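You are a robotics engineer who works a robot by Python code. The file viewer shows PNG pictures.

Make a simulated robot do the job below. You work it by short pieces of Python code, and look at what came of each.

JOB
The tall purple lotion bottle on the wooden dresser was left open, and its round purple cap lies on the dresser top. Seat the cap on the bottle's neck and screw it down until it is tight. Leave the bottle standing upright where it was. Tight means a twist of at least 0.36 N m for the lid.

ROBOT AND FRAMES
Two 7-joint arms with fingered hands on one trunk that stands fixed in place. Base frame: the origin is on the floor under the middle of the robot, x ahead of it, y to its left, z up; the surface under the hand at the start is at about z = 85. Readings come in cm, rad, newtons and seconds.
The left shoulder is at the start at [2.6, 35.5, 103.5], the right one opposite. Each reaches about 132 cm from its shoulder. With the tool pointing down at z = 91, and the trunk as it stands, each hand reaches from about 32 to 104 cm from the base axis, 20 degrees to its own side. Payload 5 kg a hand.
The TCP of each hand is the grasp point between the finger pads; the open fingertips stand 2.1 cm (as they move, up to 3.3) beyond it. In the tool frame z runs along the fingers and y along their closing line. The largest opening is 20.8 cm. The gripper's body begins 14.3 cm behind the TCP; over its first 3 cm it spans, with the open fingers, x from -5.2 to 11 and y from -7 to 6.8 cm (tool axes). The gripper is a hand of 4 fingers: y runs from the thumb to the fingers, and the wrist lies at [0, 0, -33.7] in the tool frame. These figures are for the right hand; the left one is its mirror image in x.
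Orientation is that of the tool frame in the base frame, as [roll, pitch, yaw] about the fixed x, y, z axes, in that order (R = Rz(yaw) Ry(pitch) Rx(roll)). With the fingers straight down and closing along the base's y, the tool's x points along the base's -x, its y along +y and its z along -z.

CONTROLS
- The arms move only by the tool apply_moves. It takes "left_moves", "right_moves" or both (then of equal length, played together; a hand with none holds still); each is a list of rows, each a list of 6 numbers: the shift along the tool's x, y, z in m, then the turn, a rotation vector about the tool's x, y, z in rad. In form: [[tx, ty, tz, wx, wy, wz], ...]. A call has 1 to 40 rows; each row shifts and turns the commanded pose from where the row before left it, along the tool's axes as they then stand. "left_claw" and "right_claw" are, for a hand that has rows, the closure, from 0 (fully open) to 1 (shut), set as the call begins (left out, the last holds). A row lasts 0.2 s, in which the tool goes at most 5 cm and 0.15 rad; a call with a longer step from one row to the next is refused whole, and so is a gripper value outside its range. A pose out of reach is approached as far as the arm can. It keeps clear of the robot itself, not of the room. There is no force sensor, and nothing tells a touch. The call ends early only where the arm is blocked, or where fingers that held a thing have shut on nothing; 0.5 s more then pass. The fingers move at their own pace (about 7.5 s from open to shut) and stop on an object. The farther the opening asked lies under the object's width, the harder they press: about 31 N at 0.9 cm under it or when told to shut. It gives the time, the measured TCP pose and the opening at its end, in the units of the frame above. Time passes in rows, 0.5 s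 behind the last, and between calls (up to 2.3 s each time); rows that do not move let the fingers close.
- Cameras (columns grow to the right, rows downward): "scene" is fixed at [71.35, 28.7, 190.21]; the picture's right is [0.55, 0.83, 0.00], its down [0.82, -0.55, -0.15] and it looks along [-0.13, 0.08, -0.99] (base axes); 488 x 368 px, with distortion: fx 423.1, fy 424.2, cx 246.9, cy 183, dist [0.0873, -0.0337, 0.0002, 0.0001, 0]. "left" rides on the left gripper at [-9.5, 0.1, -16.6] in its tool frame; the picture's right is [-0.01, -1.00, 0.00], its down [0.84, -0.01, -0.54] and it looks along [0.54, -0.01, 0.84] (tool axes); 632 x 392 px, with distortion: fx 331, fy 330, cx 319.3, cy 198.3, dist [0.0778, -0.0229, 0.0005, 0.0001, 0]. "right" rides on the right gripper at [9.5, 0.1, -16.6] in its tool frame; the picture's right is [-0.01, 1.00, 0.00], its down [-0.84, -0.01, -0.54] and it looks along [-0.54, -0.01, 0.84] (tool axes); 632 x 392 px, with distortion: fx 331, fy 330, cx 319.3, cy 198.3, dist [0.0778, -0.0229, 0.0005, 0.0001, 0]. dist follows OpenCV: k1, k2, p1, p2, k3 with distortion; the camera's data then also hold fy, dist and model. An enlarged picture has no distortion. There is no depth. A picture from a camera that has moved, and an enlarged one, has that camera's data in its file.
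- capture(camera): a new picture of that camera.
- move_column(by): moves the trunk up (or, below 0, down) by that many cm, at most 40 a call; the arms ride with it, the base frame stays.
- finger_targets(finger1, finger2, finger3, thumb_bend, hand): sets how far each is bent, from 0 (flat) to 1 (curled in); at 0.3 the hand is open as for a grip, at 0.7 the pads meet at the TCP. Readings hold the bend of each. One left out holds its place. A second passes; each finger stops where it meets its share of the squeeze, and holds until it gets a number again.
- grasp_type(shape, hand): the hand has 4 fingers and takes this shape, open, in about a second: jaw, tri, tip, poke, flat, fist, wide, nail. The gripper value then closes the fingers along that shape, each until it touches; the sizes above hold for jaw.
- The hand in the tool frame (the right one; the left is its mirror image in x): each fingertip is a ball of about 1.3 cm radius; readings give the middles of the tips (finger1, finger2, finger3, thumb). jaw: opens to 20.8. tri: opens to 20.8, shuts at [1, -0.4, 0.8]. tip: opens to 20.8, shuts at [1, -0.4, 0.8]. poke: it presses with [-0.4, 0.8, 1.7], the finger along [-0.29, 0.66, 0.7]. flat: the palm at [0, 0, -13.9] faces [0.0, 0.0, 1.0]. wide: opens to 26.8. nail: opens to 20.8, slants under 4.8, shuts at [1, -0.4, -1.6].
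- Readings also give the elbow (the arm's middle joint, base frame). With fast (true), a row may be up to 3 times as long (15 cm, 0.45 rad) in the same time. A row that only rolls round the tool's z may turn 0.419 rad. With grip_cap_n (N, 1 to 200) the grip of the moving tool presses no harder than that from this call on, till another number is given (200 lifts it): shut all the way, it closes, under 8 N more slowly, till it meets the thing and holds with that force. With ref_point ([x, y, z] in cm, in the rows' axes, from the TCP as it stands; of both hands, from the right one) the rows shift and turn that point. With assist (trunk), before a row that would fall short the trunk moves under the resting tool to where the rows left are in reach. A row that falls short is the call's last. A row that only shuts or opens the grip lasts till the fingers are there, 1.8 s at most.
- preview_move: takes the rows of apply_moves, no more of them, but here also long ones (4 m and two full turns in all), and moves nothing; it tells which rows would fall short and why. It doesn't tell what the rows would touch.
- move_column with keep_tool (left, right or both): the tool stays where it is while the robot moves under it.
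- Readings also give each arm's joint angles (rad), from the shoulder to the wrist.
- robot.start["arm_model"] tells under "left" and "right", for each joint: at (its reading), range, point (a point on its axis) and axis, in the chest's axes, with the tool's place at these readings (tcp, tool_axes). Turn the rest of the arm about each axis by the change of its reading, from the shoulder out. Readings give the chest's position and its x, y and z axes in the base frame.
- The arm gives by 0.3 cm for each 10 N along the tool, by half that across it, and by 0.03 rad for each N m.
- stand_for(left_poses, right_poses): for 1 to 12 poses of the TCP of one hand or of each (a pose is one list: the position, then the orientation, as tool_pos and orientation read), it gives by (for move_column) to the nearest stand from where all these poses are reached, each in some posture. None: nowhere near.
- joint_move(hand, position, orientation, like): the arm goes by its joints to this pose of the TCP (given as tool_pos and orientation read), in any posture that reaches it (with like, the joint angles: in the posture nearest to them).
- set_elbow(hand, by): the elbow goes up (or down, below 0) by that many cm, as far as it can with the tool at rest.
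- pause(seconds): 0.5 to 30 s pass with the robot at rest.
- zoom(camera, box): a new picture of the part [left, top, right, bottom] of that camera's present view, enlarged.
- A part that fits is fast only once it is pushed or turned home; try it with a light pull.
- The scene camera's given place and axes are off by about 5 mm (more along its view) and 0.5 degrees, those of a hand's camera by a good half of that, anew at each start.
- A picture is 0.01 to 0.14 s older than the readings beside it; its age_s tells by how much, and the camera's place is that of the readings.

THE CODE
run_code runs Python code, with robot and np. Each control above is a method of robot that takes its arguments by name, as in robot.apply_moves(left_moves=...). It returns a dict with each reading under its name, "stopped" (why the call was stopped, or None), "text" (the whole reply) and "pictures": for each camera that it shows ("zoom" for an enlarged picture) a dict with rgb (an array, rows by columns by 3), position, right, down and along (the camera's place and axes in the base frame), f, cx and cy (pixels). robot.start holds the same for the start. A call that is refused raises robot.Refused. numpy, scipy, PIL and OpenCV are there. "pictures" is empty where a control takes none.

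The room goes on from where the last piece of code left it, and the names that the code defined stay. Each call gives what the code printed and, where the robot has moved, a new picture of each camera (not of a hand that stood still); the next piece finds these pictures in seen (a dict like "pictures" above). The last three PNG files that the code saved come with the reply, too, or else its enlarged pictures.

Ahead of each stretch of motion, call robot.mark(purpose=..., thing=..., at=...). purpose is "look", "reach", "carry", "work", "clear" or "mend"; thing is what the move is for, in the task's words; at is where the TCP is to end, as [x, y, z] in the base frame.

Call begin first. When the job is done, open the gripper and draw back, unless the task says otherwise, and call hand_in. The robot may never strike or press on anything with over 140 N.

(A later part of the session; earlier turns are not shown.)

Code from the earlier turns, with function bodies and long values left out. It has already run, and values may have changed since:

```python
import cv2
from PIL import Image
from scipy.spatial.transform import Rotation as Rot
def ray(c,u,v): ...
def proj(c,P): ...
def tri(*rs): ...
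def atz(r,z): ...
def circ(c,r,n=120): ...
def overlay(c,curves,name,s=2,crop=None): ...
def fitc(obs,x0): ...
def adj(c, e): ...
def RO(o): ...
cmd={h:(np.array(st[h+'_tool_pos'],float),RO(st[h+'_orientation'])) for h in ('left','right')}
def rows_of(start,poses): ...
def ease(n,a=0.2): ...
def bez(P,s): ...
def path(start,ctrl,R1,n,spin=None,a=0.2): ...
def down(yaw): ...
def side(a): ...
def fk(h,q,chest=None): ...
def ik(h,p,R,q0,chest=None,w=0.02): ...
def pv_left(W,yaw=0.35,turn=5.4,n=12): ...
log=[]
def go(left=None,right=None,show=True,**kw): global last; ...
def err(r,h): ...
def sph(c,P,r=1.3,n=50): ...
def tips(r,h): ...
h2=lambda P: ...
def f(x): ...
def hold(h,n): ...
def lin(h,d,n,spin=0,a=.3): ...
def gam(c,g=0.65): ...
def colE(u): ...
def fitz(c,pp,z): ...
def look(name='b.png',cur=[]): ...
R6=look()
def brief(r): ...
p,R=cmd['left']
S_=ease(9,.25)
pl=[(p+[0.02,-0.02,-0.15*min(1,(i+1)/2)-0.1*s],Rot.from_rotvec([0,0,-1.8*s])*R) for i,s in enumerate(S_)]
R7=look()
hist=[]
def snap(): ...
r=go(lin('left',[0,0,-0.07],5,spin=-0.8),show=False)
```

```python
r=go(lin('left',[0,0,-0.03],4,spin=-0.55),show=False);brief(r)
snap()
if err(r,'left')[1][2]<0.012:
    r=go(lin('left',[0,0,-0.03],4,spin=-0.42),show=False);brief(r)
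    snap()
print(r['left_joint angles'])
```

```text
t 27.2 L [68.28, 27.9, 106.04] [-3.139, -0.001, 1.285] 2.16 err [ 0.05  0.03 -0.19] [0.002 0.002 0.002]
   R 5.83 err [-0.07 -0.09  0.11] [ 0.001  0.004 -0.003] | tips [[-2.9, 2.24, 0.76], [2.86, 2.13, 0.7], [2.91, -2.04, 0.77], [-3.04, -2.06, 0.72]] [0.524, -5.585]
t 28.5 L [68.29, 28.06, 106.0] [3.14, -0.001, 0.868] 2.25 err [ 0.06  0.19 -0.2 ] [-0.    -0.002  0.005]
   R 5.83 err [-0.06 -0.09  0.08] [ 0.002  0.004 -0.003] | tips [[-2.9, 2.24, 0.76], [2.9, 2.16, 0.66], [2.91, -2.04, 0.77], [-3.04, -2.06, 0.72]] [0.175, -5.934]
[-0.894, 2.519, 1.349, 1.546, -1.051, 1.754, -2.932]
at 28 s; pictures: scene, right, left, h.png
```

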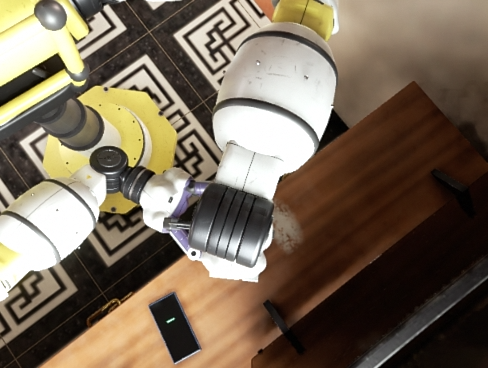

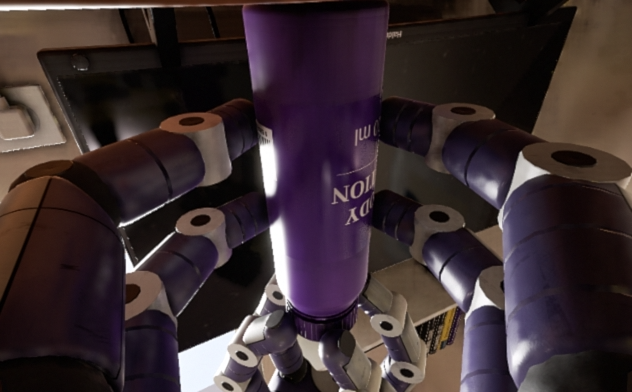

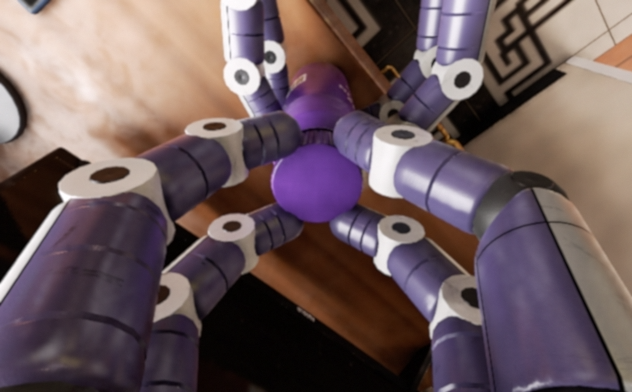

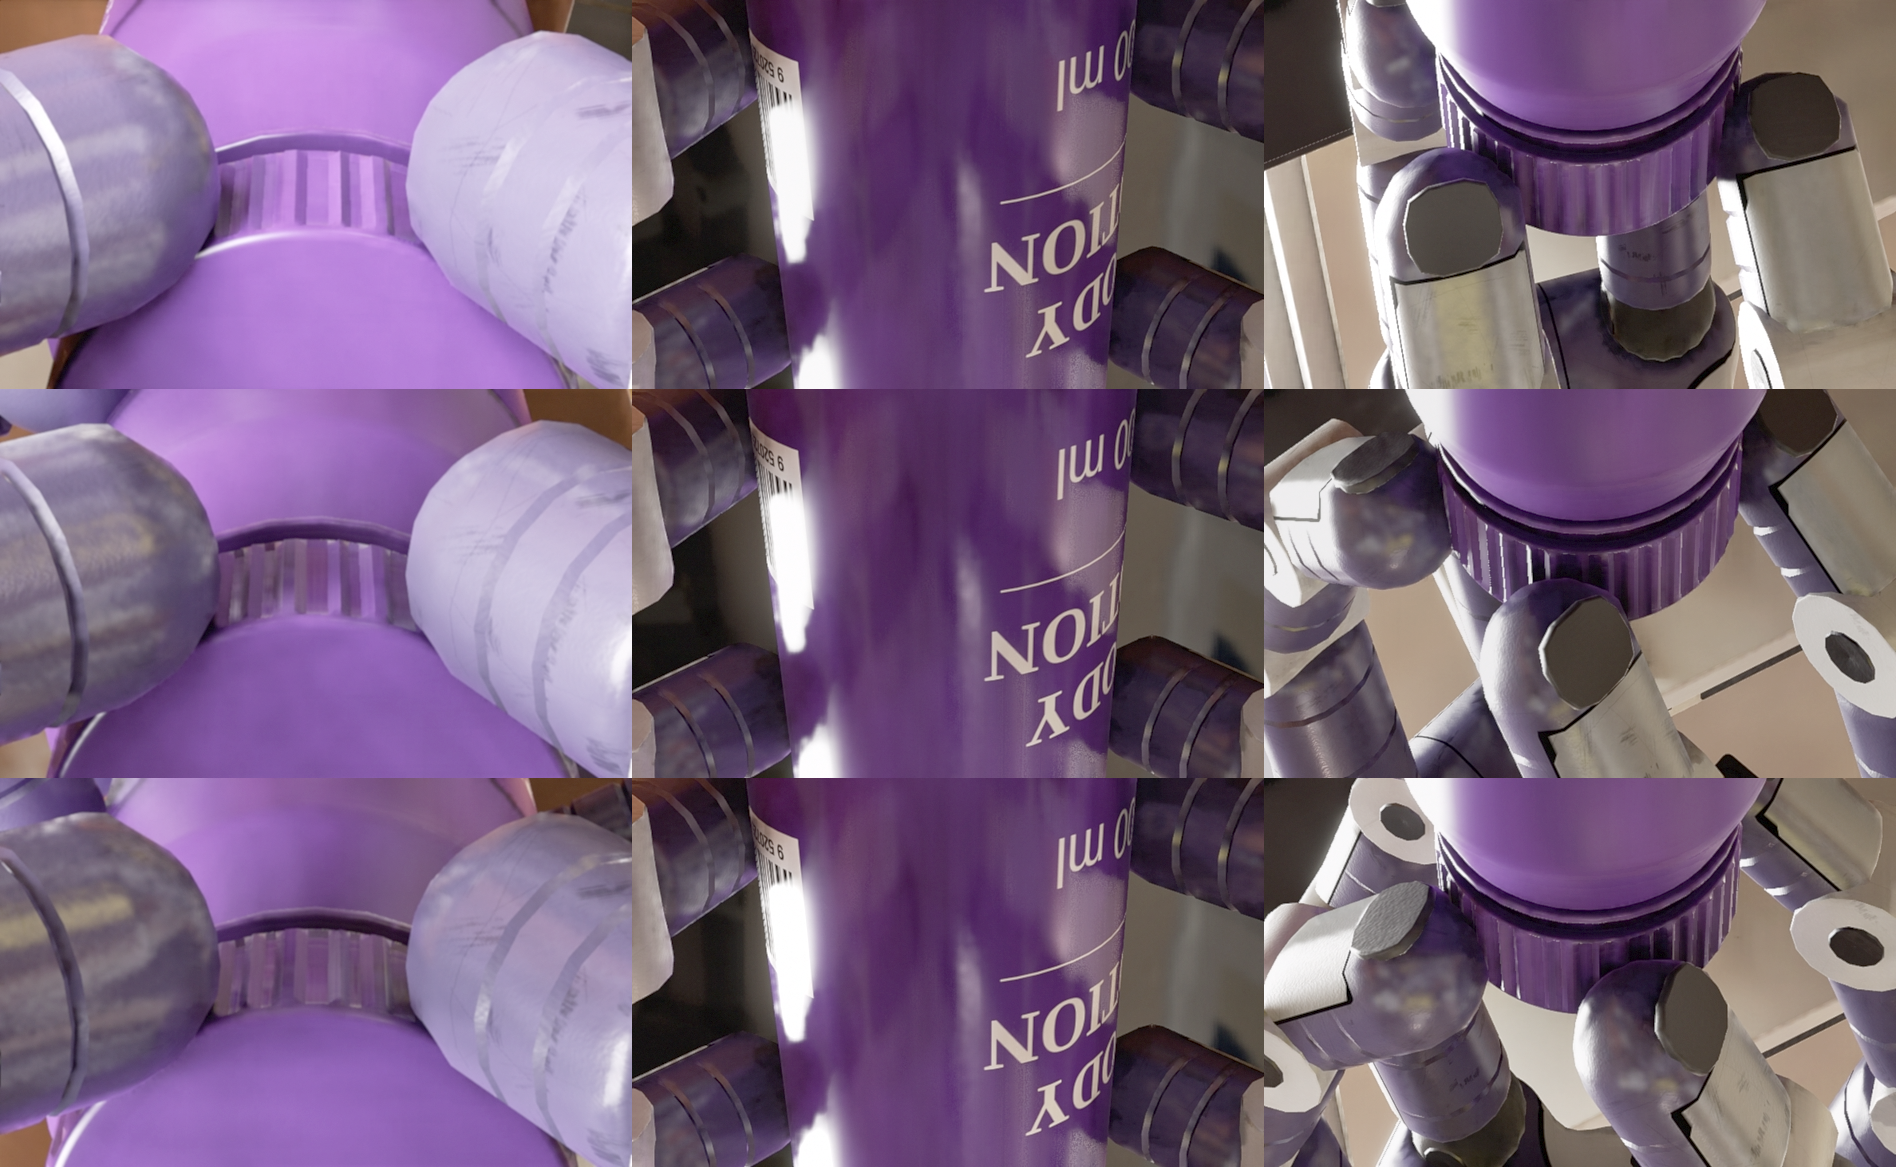

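```python
ims=[R6,R7]+[t[2] for t in hist]
strip=np.hstack([cv2.resize(gam(c,.55)['rgb'][115:275,295:345],None,fx=5,fy=5,interpolation=cv2.INTER_CUBIC) for c in ims])
for y in range(0,800,50):strip[y,::4]=(0,255,0)
Image.fromarray(strip).save('a.png')
for q in log[3:]:print(q['time'],q['left_tool_pos'],q['left_orientation'],fk('left',q['left_joint angles'],(np.array(q['chest position']),np.array(q['chest axes'])))[0],fk('left',q['left_joint angles'])[1].as_euler('xyz'))
```

```text
16.4 [68.55, 27.97, 109.21] [3.141, 0.001, 0.351] [ 68.495  28.019 109.023] [3.141 0.001 0.351]
17.7 [68.37, 28.18, 107.82] [3.138, -0.002, 0.351] [ 68.365  28.195 107.634] [ 3.14  -0.001  0.351]
19.4 [68.24, 28.06, 106.66] [3.138, -0.002, 0.351] [ 68.25   28.139 106.413] [3.14  0.    0.351]
21.9 [68.38, 28.05, 106.44] [-3.14, -0.001, -1.443] [ 68.263  27.918 106.4  ] [-3.138 -0.002 -1.445]
24.4 [68.35, 28.0, 106.24] [-3.141, 0.003, 2.632] [ 68.368  28.231 106.19 ] [-3.14   0.004  2.631]
25.9 [68.34, 28.02, 106.2] [-3.139, 0.002, 1.837] [ 68.322  28.196 106.022] [-3.138  0.001  1.834]
27.2 [68.28, 27.9, 106.04] [-3.139, -0.001, 1.285] [ 68.35  28.15 106.05] [-3.139 -0.002  1.286]
28.5 [68.29, 28.06, 106.0] [3.14, -0.001, 0.868] [ 68.395  27.946 106.087] [ 3.139 -0.002  0.868]
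at 28 s; pictures: a.png
```

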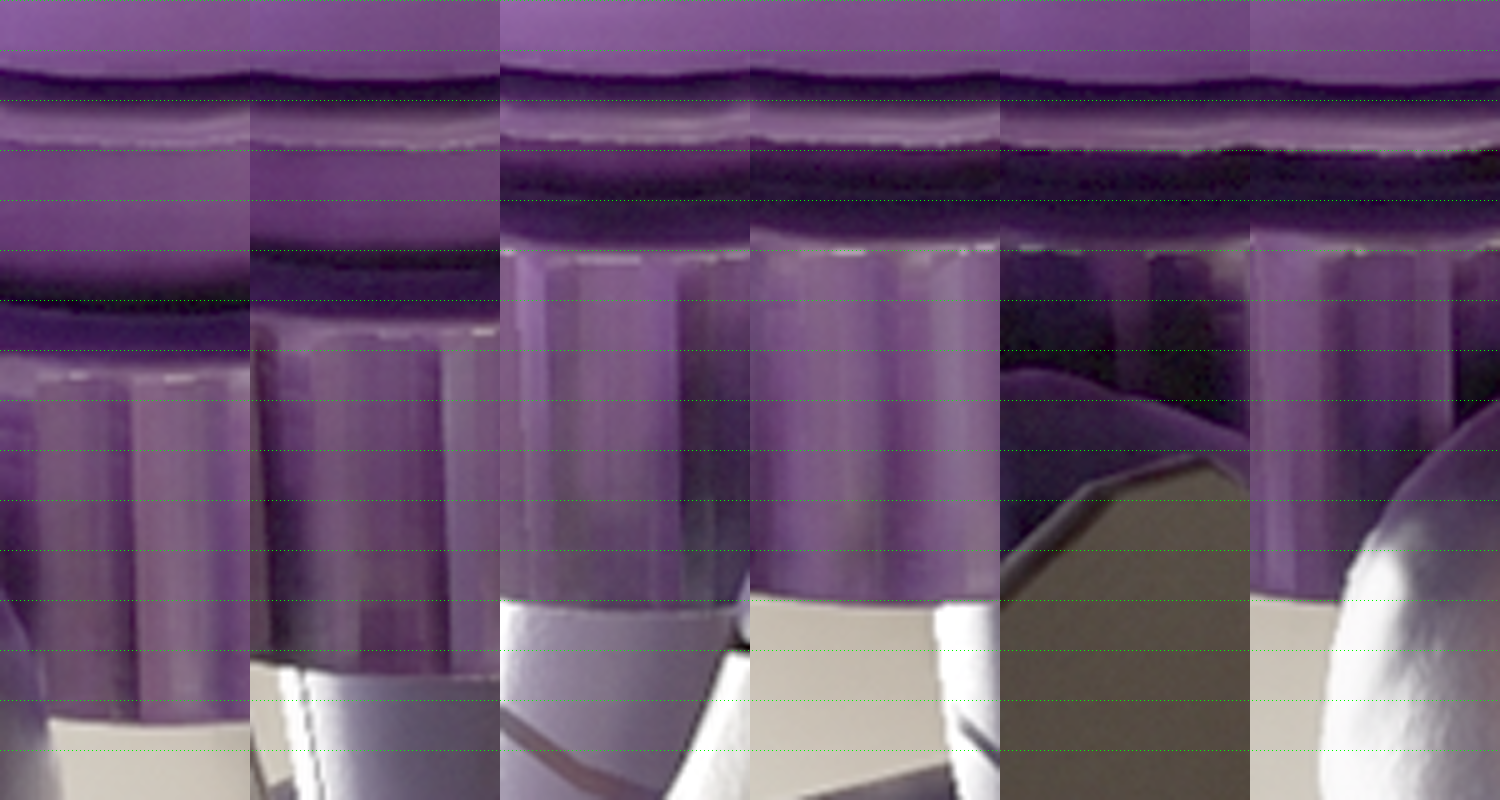

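```python
robot.mark(purpose='reach',thing='round purple cap',at=[68.3,28.0,105.7])
p,R=cmd['left']
pl=hold('left',3)+[(p+np.array([0,0,-0.3])*s,Rot.from_rotvec([0,0,5.6*s])*R) for s in ease(17,.17)]
print(np.abs(rows_of(cmd['left'],pl)).max(0))
try:
    r=go(pl,left_claw=0.76,show=False);brief(r);snap()
except robot.Refused as e: print(e)
```

```text
[0.    0.    0.    0.    0.    0.397]
t 34.1 L [68.31, 27.98, 105.8] [-3.141, -0.005, 0.184] 4.98 err [ 0.08  0.11 -0.1 ] [ 0.001 -0.005  0.004]
   R 5.83 err [-0.03 -0.02 -0.05] [0.    0.005 0.   ] | tips [[-2.91, 3.77, 0.82], [2.89, 3.82, 0.76], [2.92, -3.81, 0.8], [-3.0, -3.82, 0.84]] [5.76, -0.349]
at 34 s; pictures: scene, right, left, h.png
```

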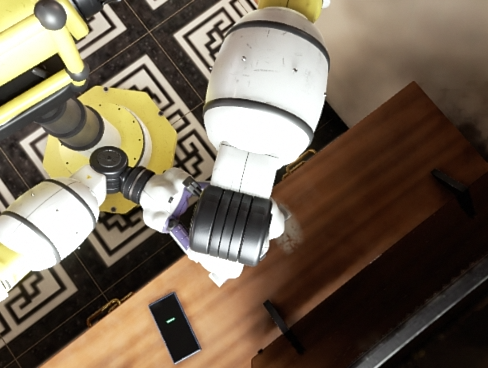

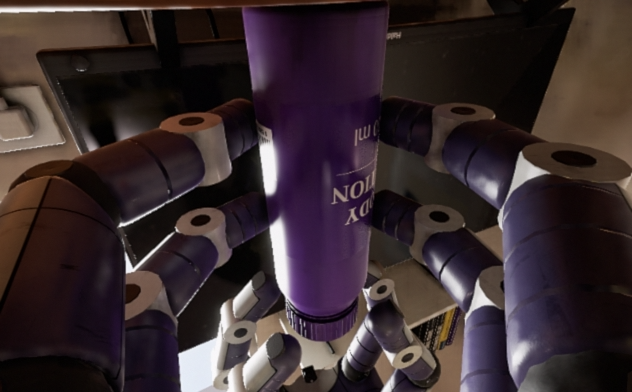

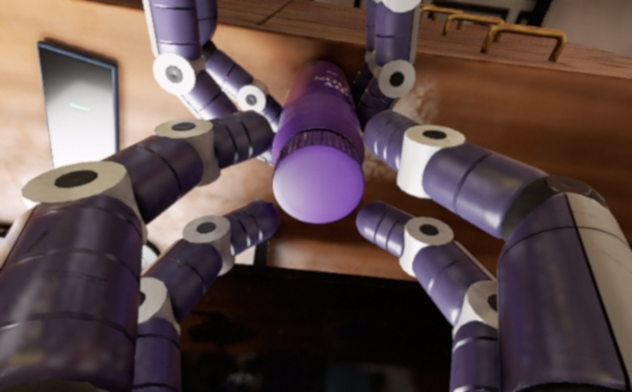

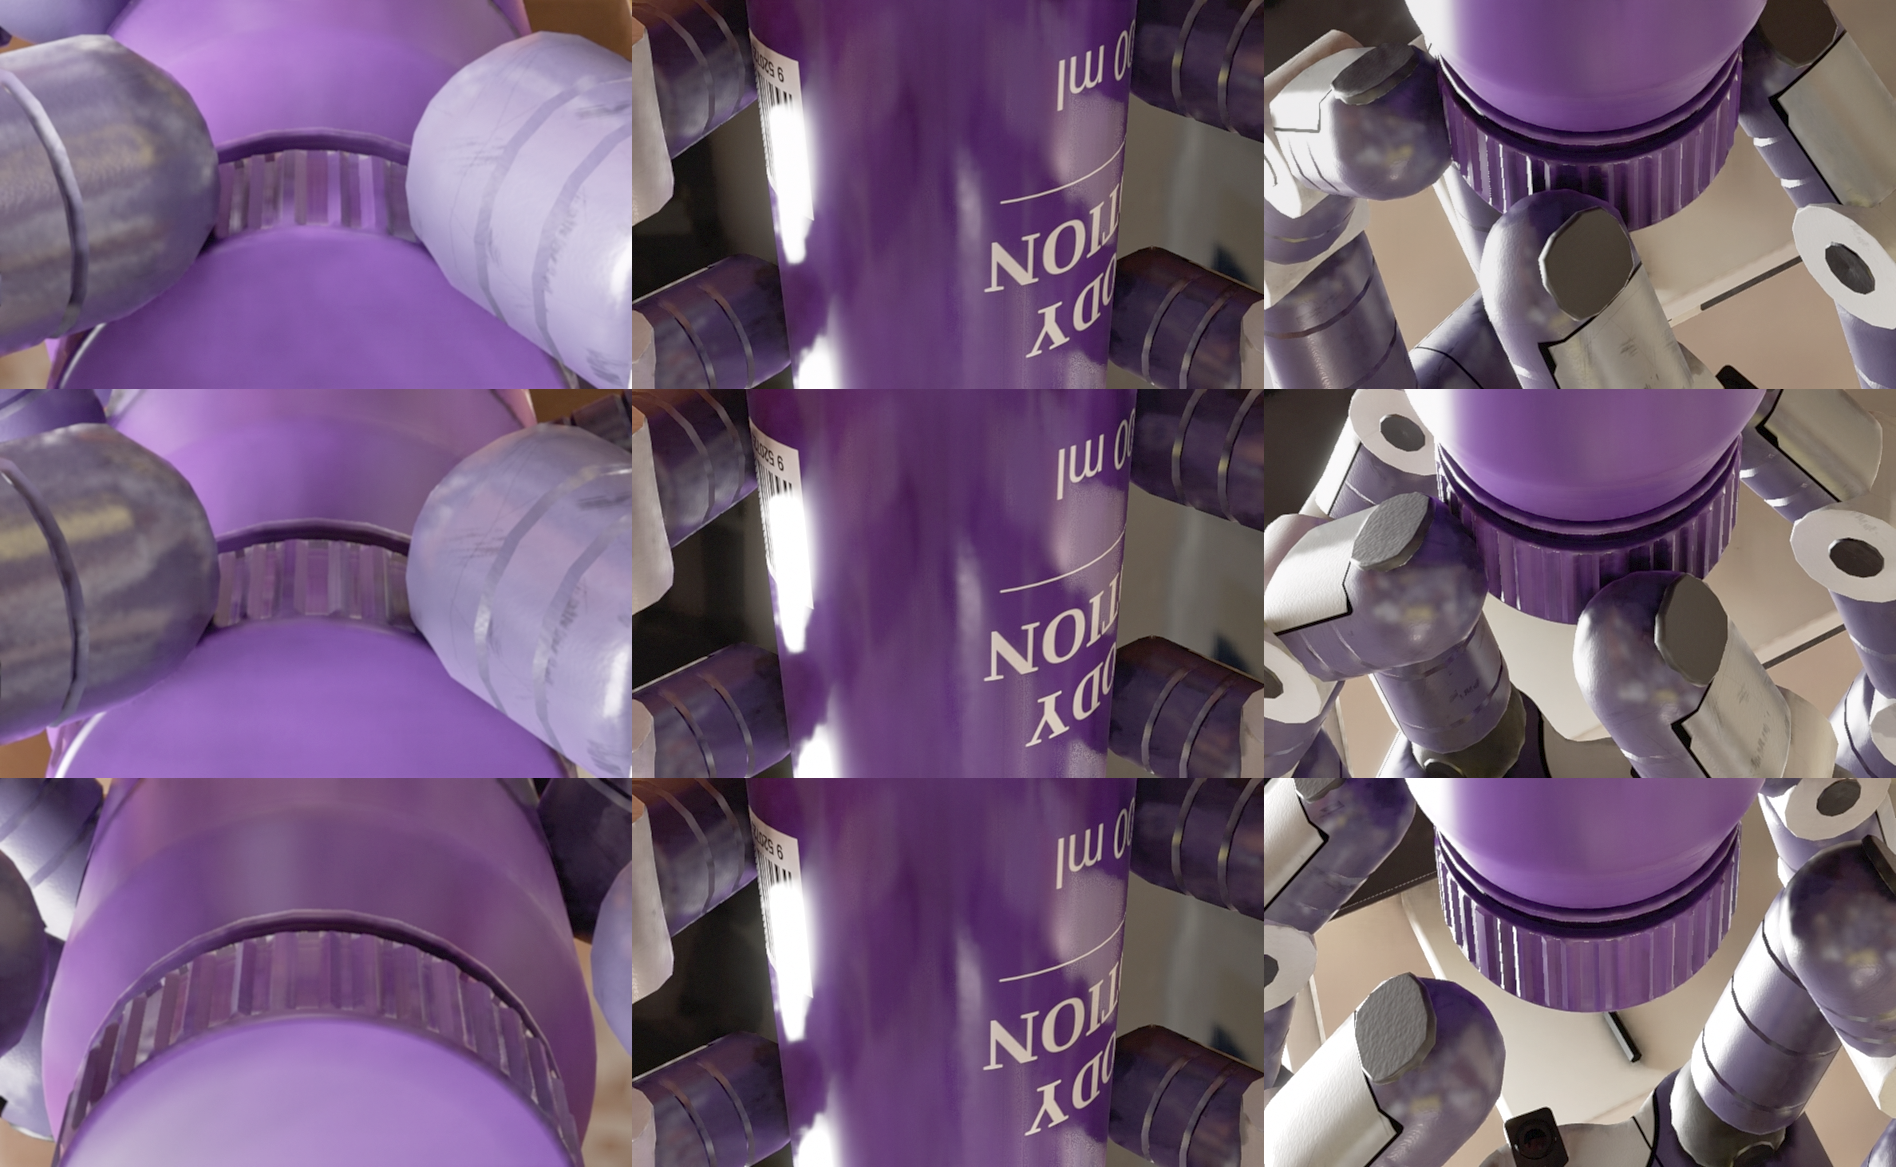

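```python
r=go(hold('left',3),hold('right',3),left_claw=1.0,right_claw=1.0,grip_cap_n=24,show=False);brief(r);snap()
robot.mark(purpose='work',thing='round purple cap',at=[68.3,28.0,105.6])
for i in range(2):
    r=go(lin('left',[0,0,-0.1 if i==0 else -0.04],4,spin=-0.55),show=False,grip_cap_n=18);brief(r);snap()
    if err(r,'left')[1][2]>0.011 or r['stopped']:break
```

```text
t 36.9 L [68.28, 27.84, 105.78] [-3.141, -0.005, 0.178] 2.22 err [ 0.05 -0.03 -0.12] [ 0.001 -0.005 -0.002]
   R 5.83 err [ 0.05 -0.06  0.14] [-0.001 -0.001 -0.004] | tips [[-2.87, 2.15, 0.71], [2.88, 2.07, 0.63], [2.96, -2.04, 0.71], [-2.96, -1.88, 0.71]] [5.76, -0.349]
t 38.2 L [68.41, 28.05, 105.62] [-3.139, -0.006, -0.369] 2.26 err [ 0.18  0.18 -0.18] [ 0.    -0.007  0.001]
   R 5.83 err [ 0.14 -0.03 -0.05] [-0.002  0.    -0.002] | tips [[-2.87, 2.15, 0.71], [2.9, 2.12, 0.74], [2.96, -2.04, 0.71], [-3.04, -2.04, 0.68]] [5.061, -0.873]
t 39.5 L [68.42, 28.02, 105.59] [-3.139, -0.003, -0.905] 2.16 err [ 0.19  0.15 -0.17] [-0.001 -0.004  0.015]
   R 5.87 err [ 0.16 -0.06 -0.07] [-0.001  0.    -0.013] | tips [[-2.87, 2.15, 0.71], [2.91, 2.09, 0.65], [2.96, -2.04, 0.71], [-3.04, -2.04, 0.68]] [4.538, -1.396]
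at 39 s; pictures: scene, right, left, h.png
```

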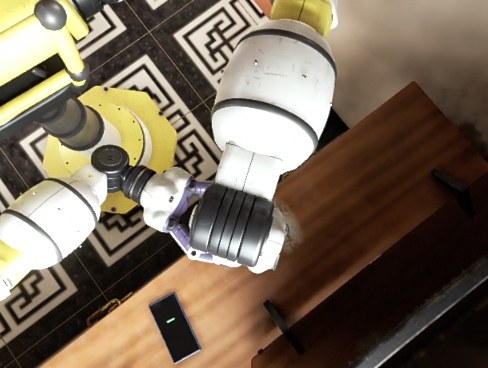

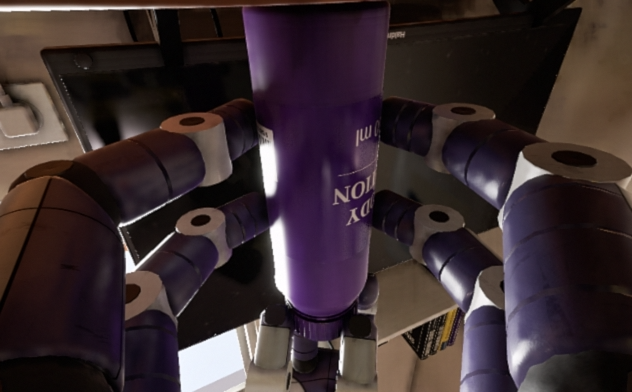

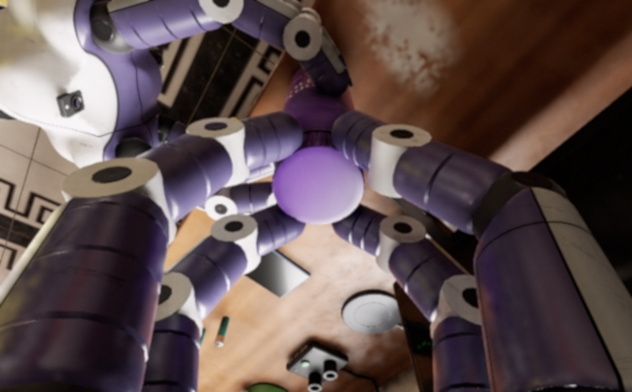

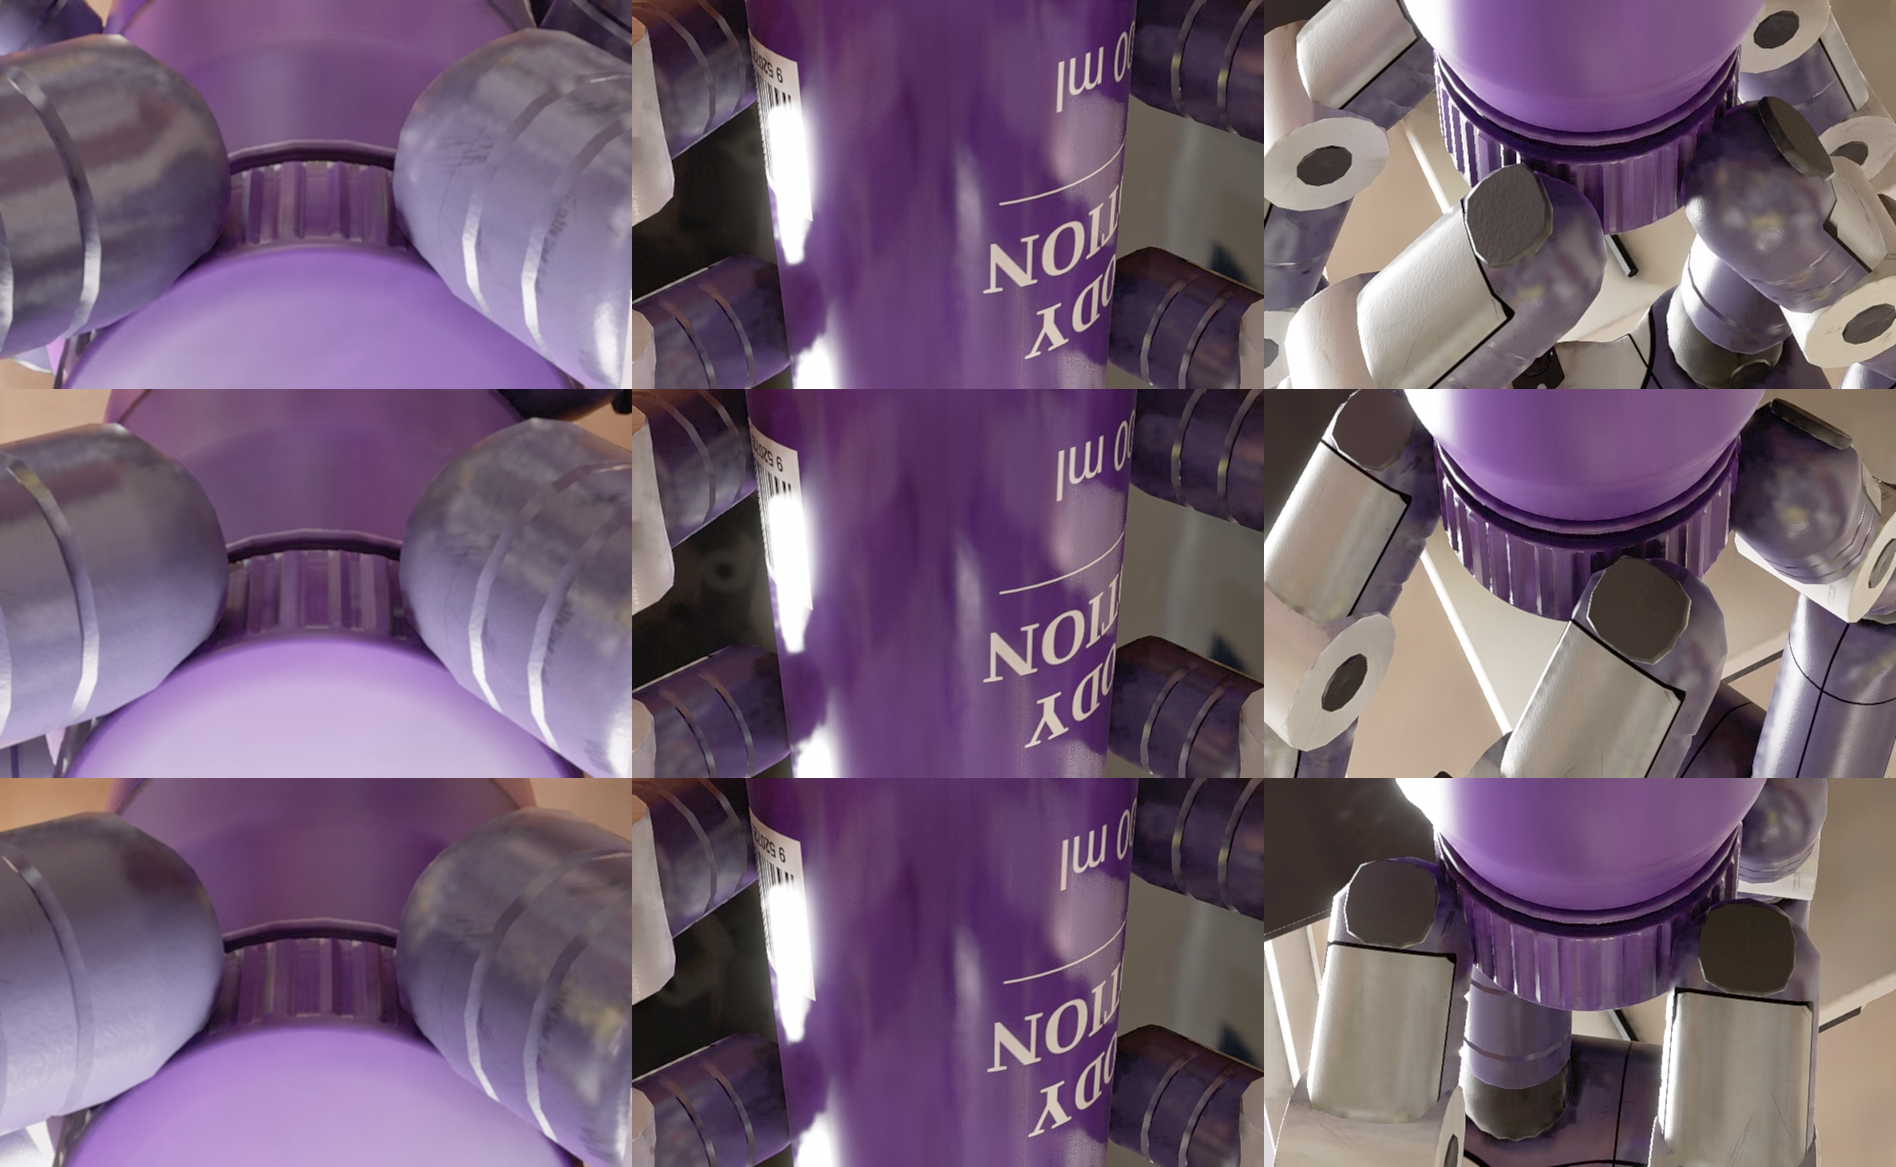

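```python
r=go(lin('left',[0,0,-0.01],3,spin=-0.14),show=False);brief(r);snap()
```

```text
t 40.5 L [68.46, 28.0, 105.59] [3.14, -0.003, -1.045] 2.1 err [ 0.23  0.13 -0.16] [-0.003 -0.     0.015]
   R 5.87 err [ 0.04 -0.07  0.09] [-0.     0.    -0.019] | tips [[-2.91, 2.17, 0.64], [2.91, 2.09, 0.65], [2.97, -2.15, 0.76], [-3.11, -1.84, 0.62]] [4.538, -1.571]
at 40 s; pictures: scene, right, left, h.png
```

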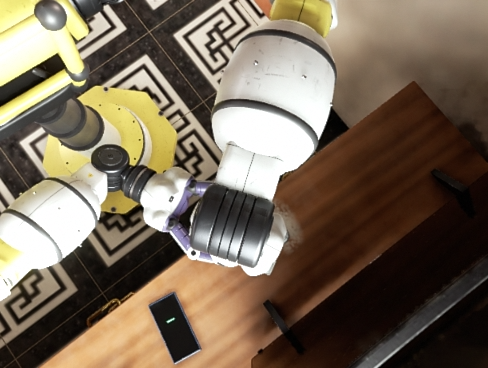

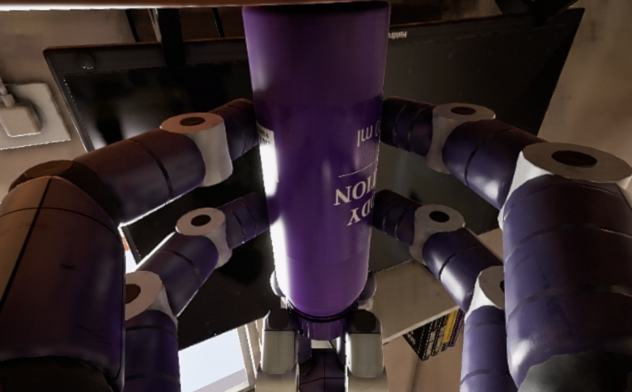

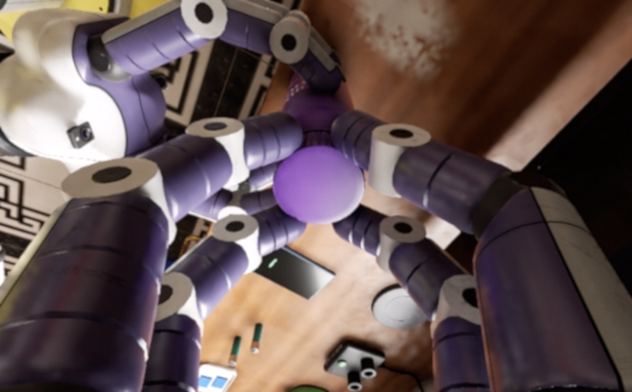

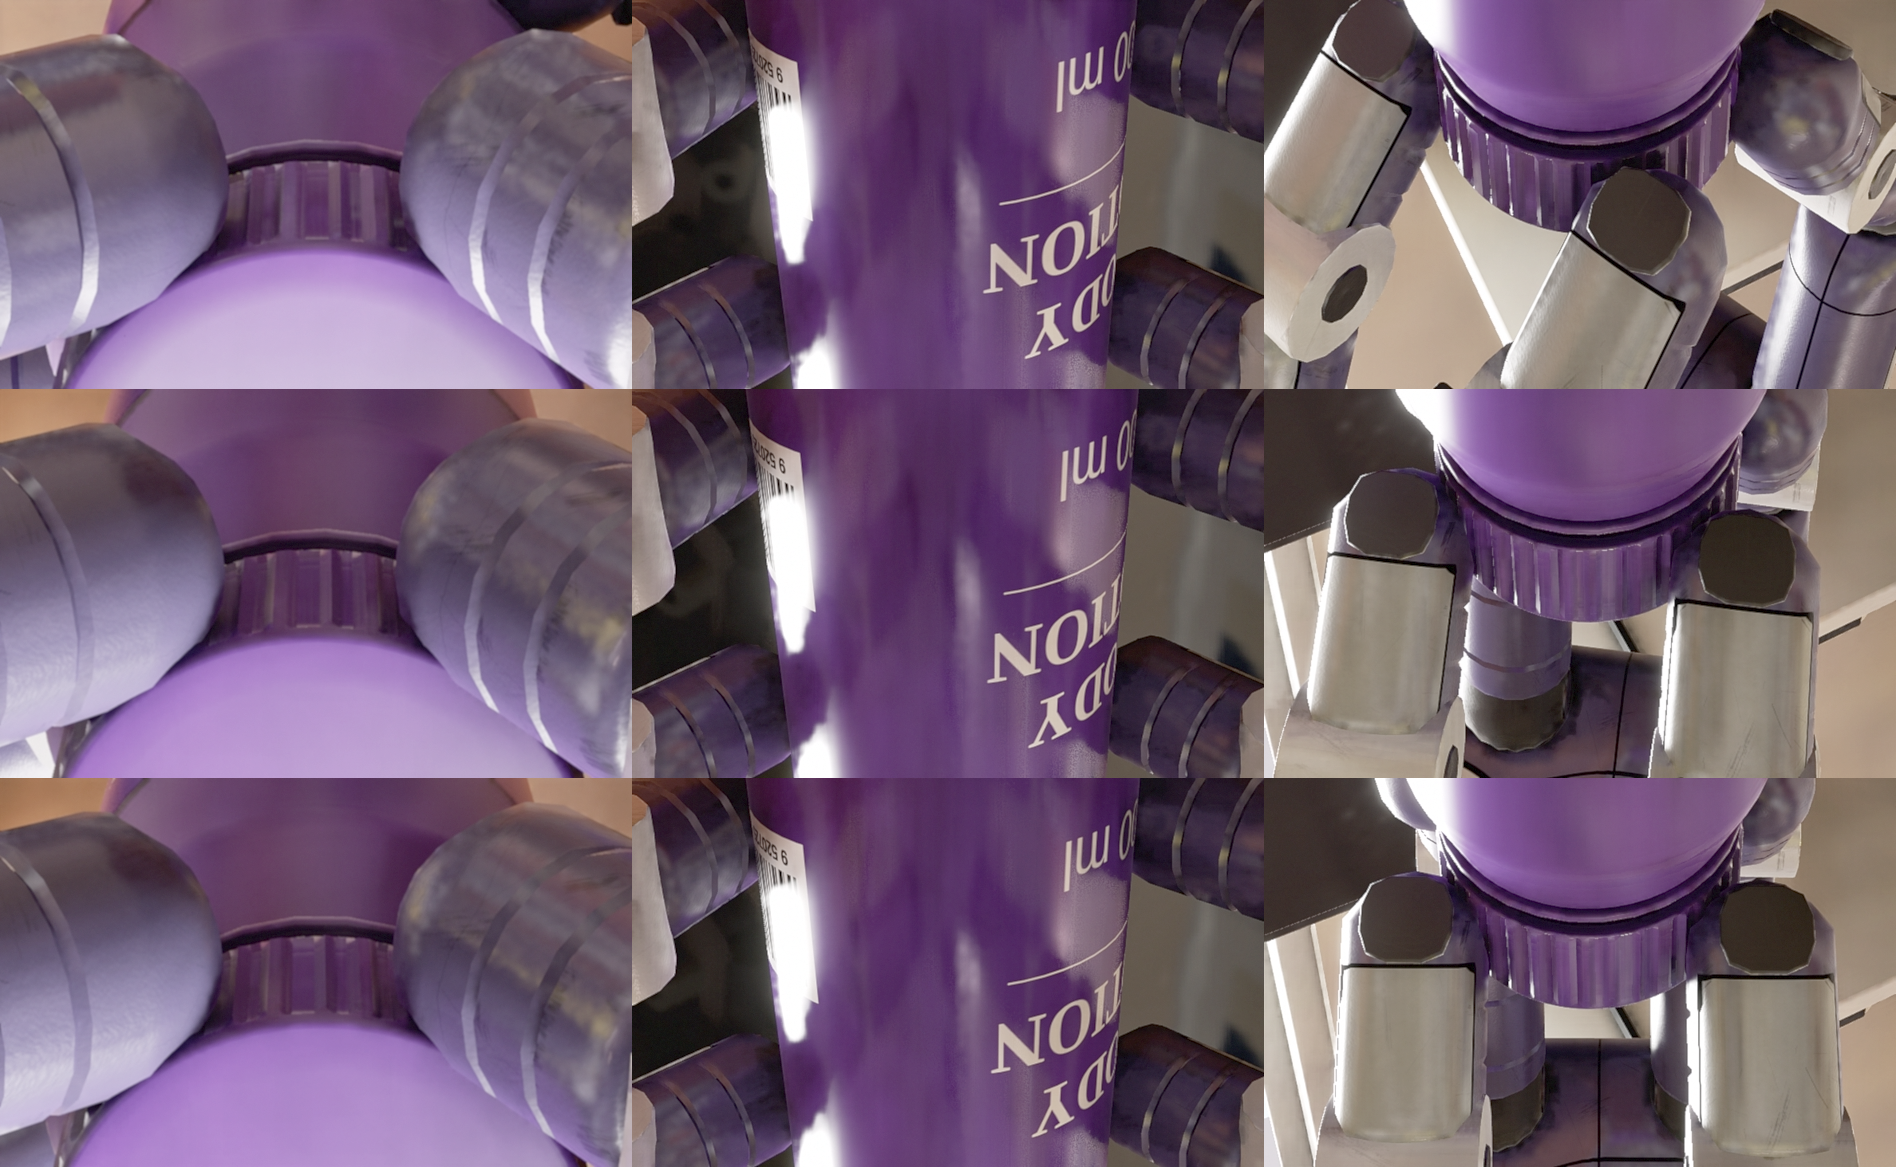

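```python
pl=hold('left',1)+lin('left',[0,0,-0.01],3,spin=-0.17)
r=go(pl,hold('right',4),show=False,grip_cap_n=31);brief(r);snap()
```

```text
t 41.6 L [68.29, 27.87, 105.42] [-3.139, 0.003, -1.214] 1.99 err [ 0.06  0.   -0.32] [ 0.004 -0.001  0.016]
   R 5.83 err [ 0.19  0.05 -0.02] [-0.007  0.003 -0.021] | tips [[-2.86, 2.06, 0.75], [2.94, 1.67, 0.56], [2.89, -2.04, 0.71], [-3.26, -1.81, 0.57]] [4.363, -1.745]
at 42 s; pictures: scene, right, left, h.png
```

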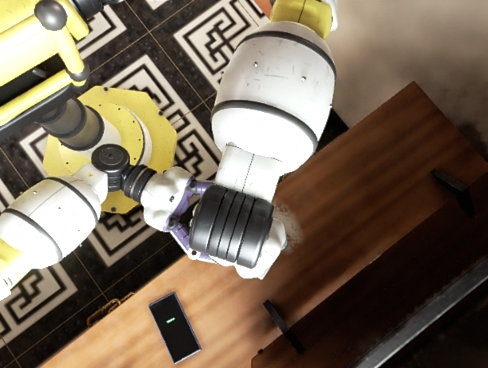

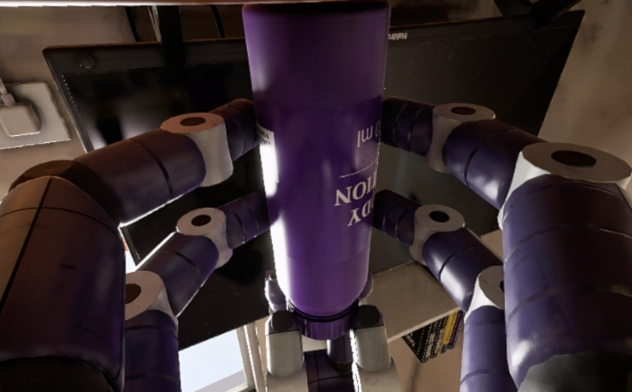

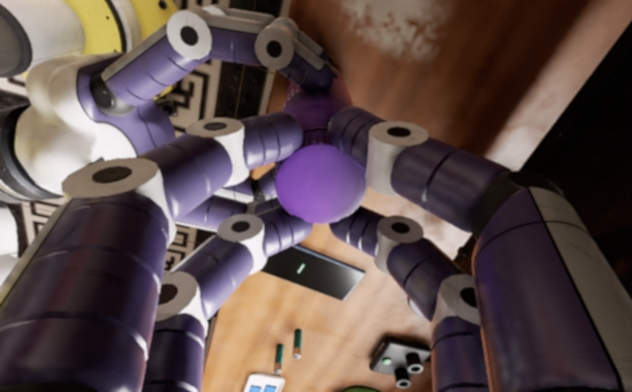

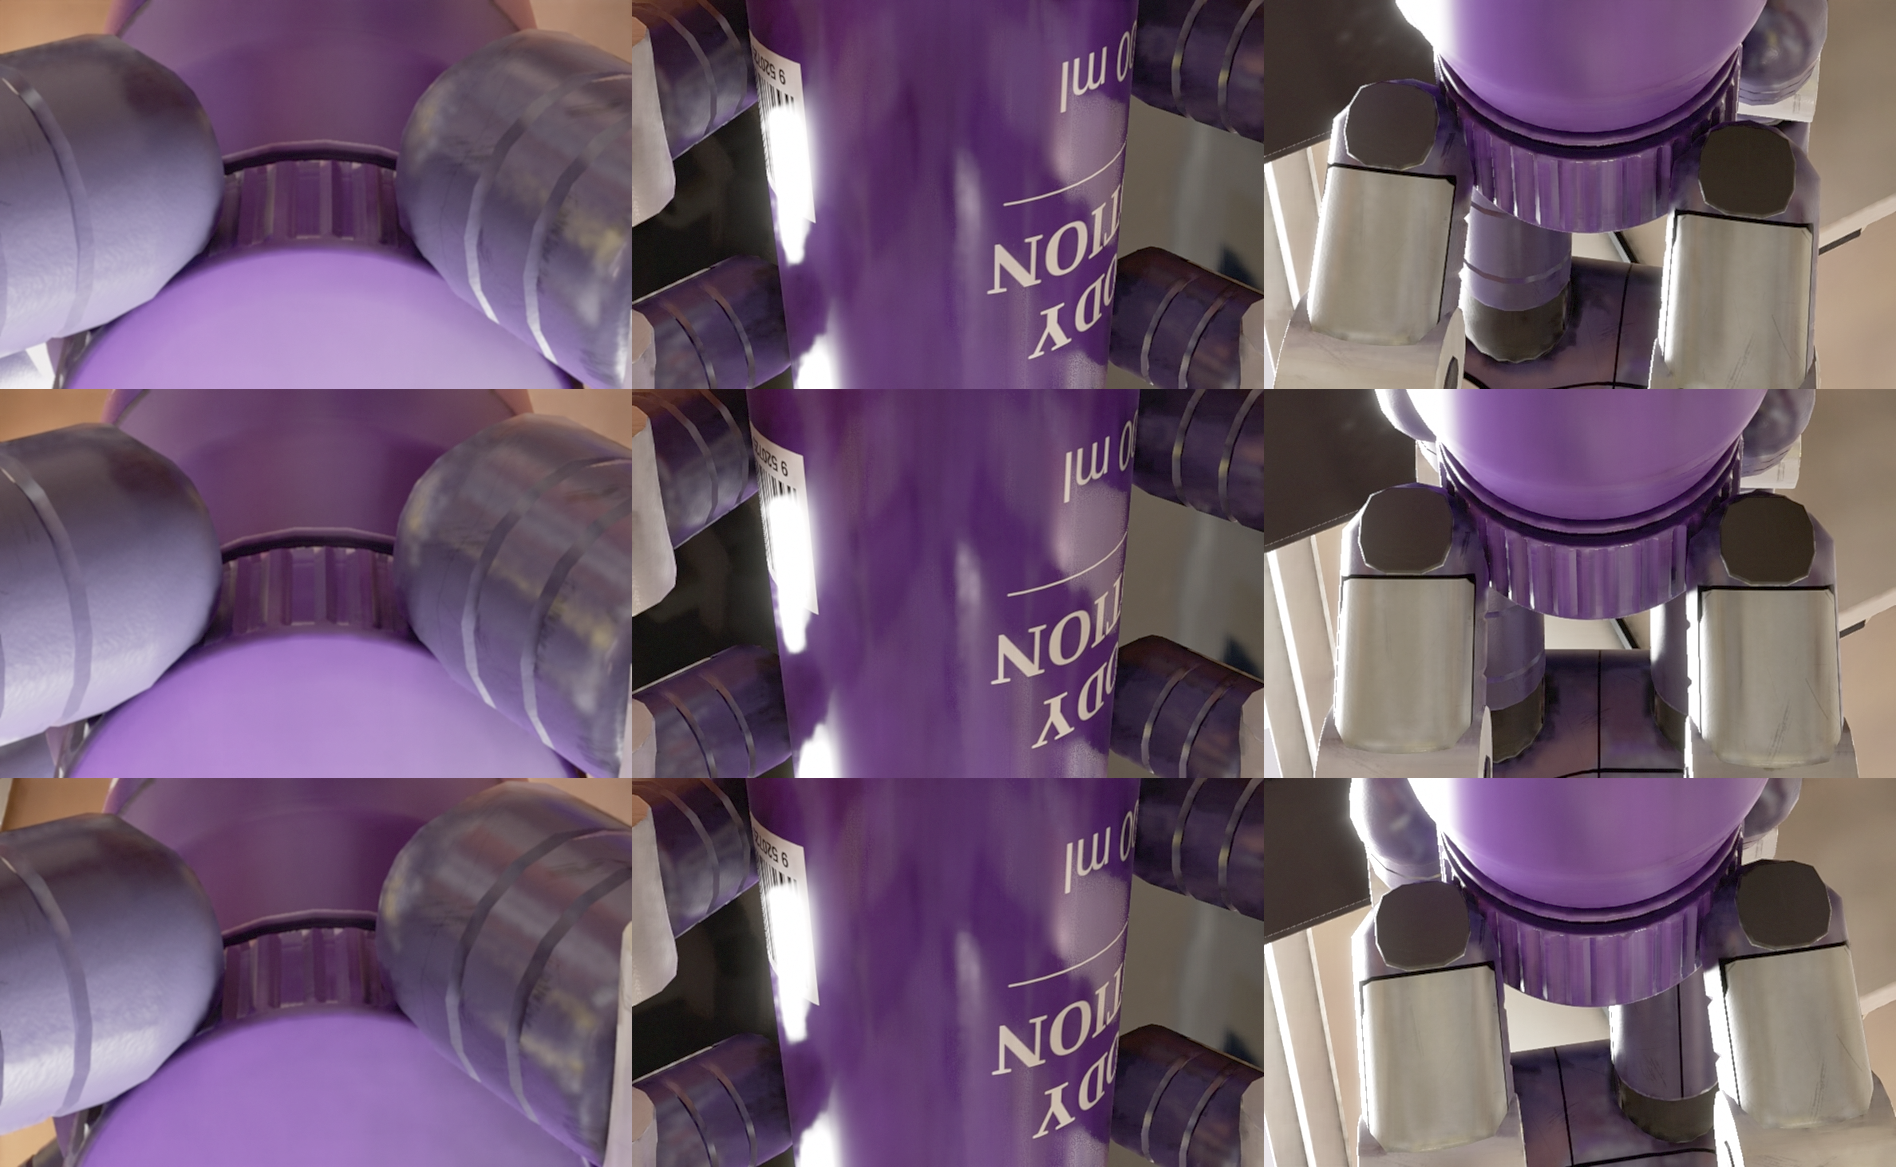

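```python
robot.mark(purpose='clear',thing='round purple cap',at=[66,44,120])
before={k:seen[k] for k in seen}
r=go(hold('left',3),show=False,left_claw=0.68);brief(r);snap()
a=before['right']['rgb'];b=robot.capture(camera='right')['pictures']['right']['rgb']
ga,gb=[cv2.cvtColor(x,cv2.COLOR_RGB2GRAY) for x in (a,b)]
P=np.float32([[[448,335]],[[440,350]],[[20,118]],[[45,48]],[[400,35]]])
Q,stt,_=cv2.calcOpticalFlowPyrLK(ga,gb,P,None)
for p,q in zip(P[:,0],Q[:,0]):
    d1=ray(before['right'],*p)[1];d2=ray(before['right'],*q)[1];print(p,q-p,np.arctan2(d1[1],d1[0])-np.arctan2(d2[1],d2[0]))
```

```text
t 43.2 L [68.31, 27.86, 105.76] [-3.138, -0.001, -1.228] 6.67 err [ 0.08 -0.01  0.02] [ 0.    -0.004  0.002]
   R 5.83 err [ 0.05 -0.03  0.02] [-0.003 -0.001 -0.003] | tips [[-2.88, 4.7, 0.88], [2.93, 4.6, 0.81], [2.83, -4.63, 0.87], [-2.86, -4.55, 0.83]] [4.363, -1.745]
[448. 335.] [-3.759 -4.353] 0.017053261410699294
[440. 350.] [-3.382 -4.559] 0.01664703406474244
[ 20. 118.] [-7.522  3.051] 0.014225658567229987
[45. 48.] [-7.124  1.139] 0.0126526598992584
[400.  35.] [-5.51  -1.421] 0.014484202997763984
at 43 s; pictures: scene, right, left, h.png
```

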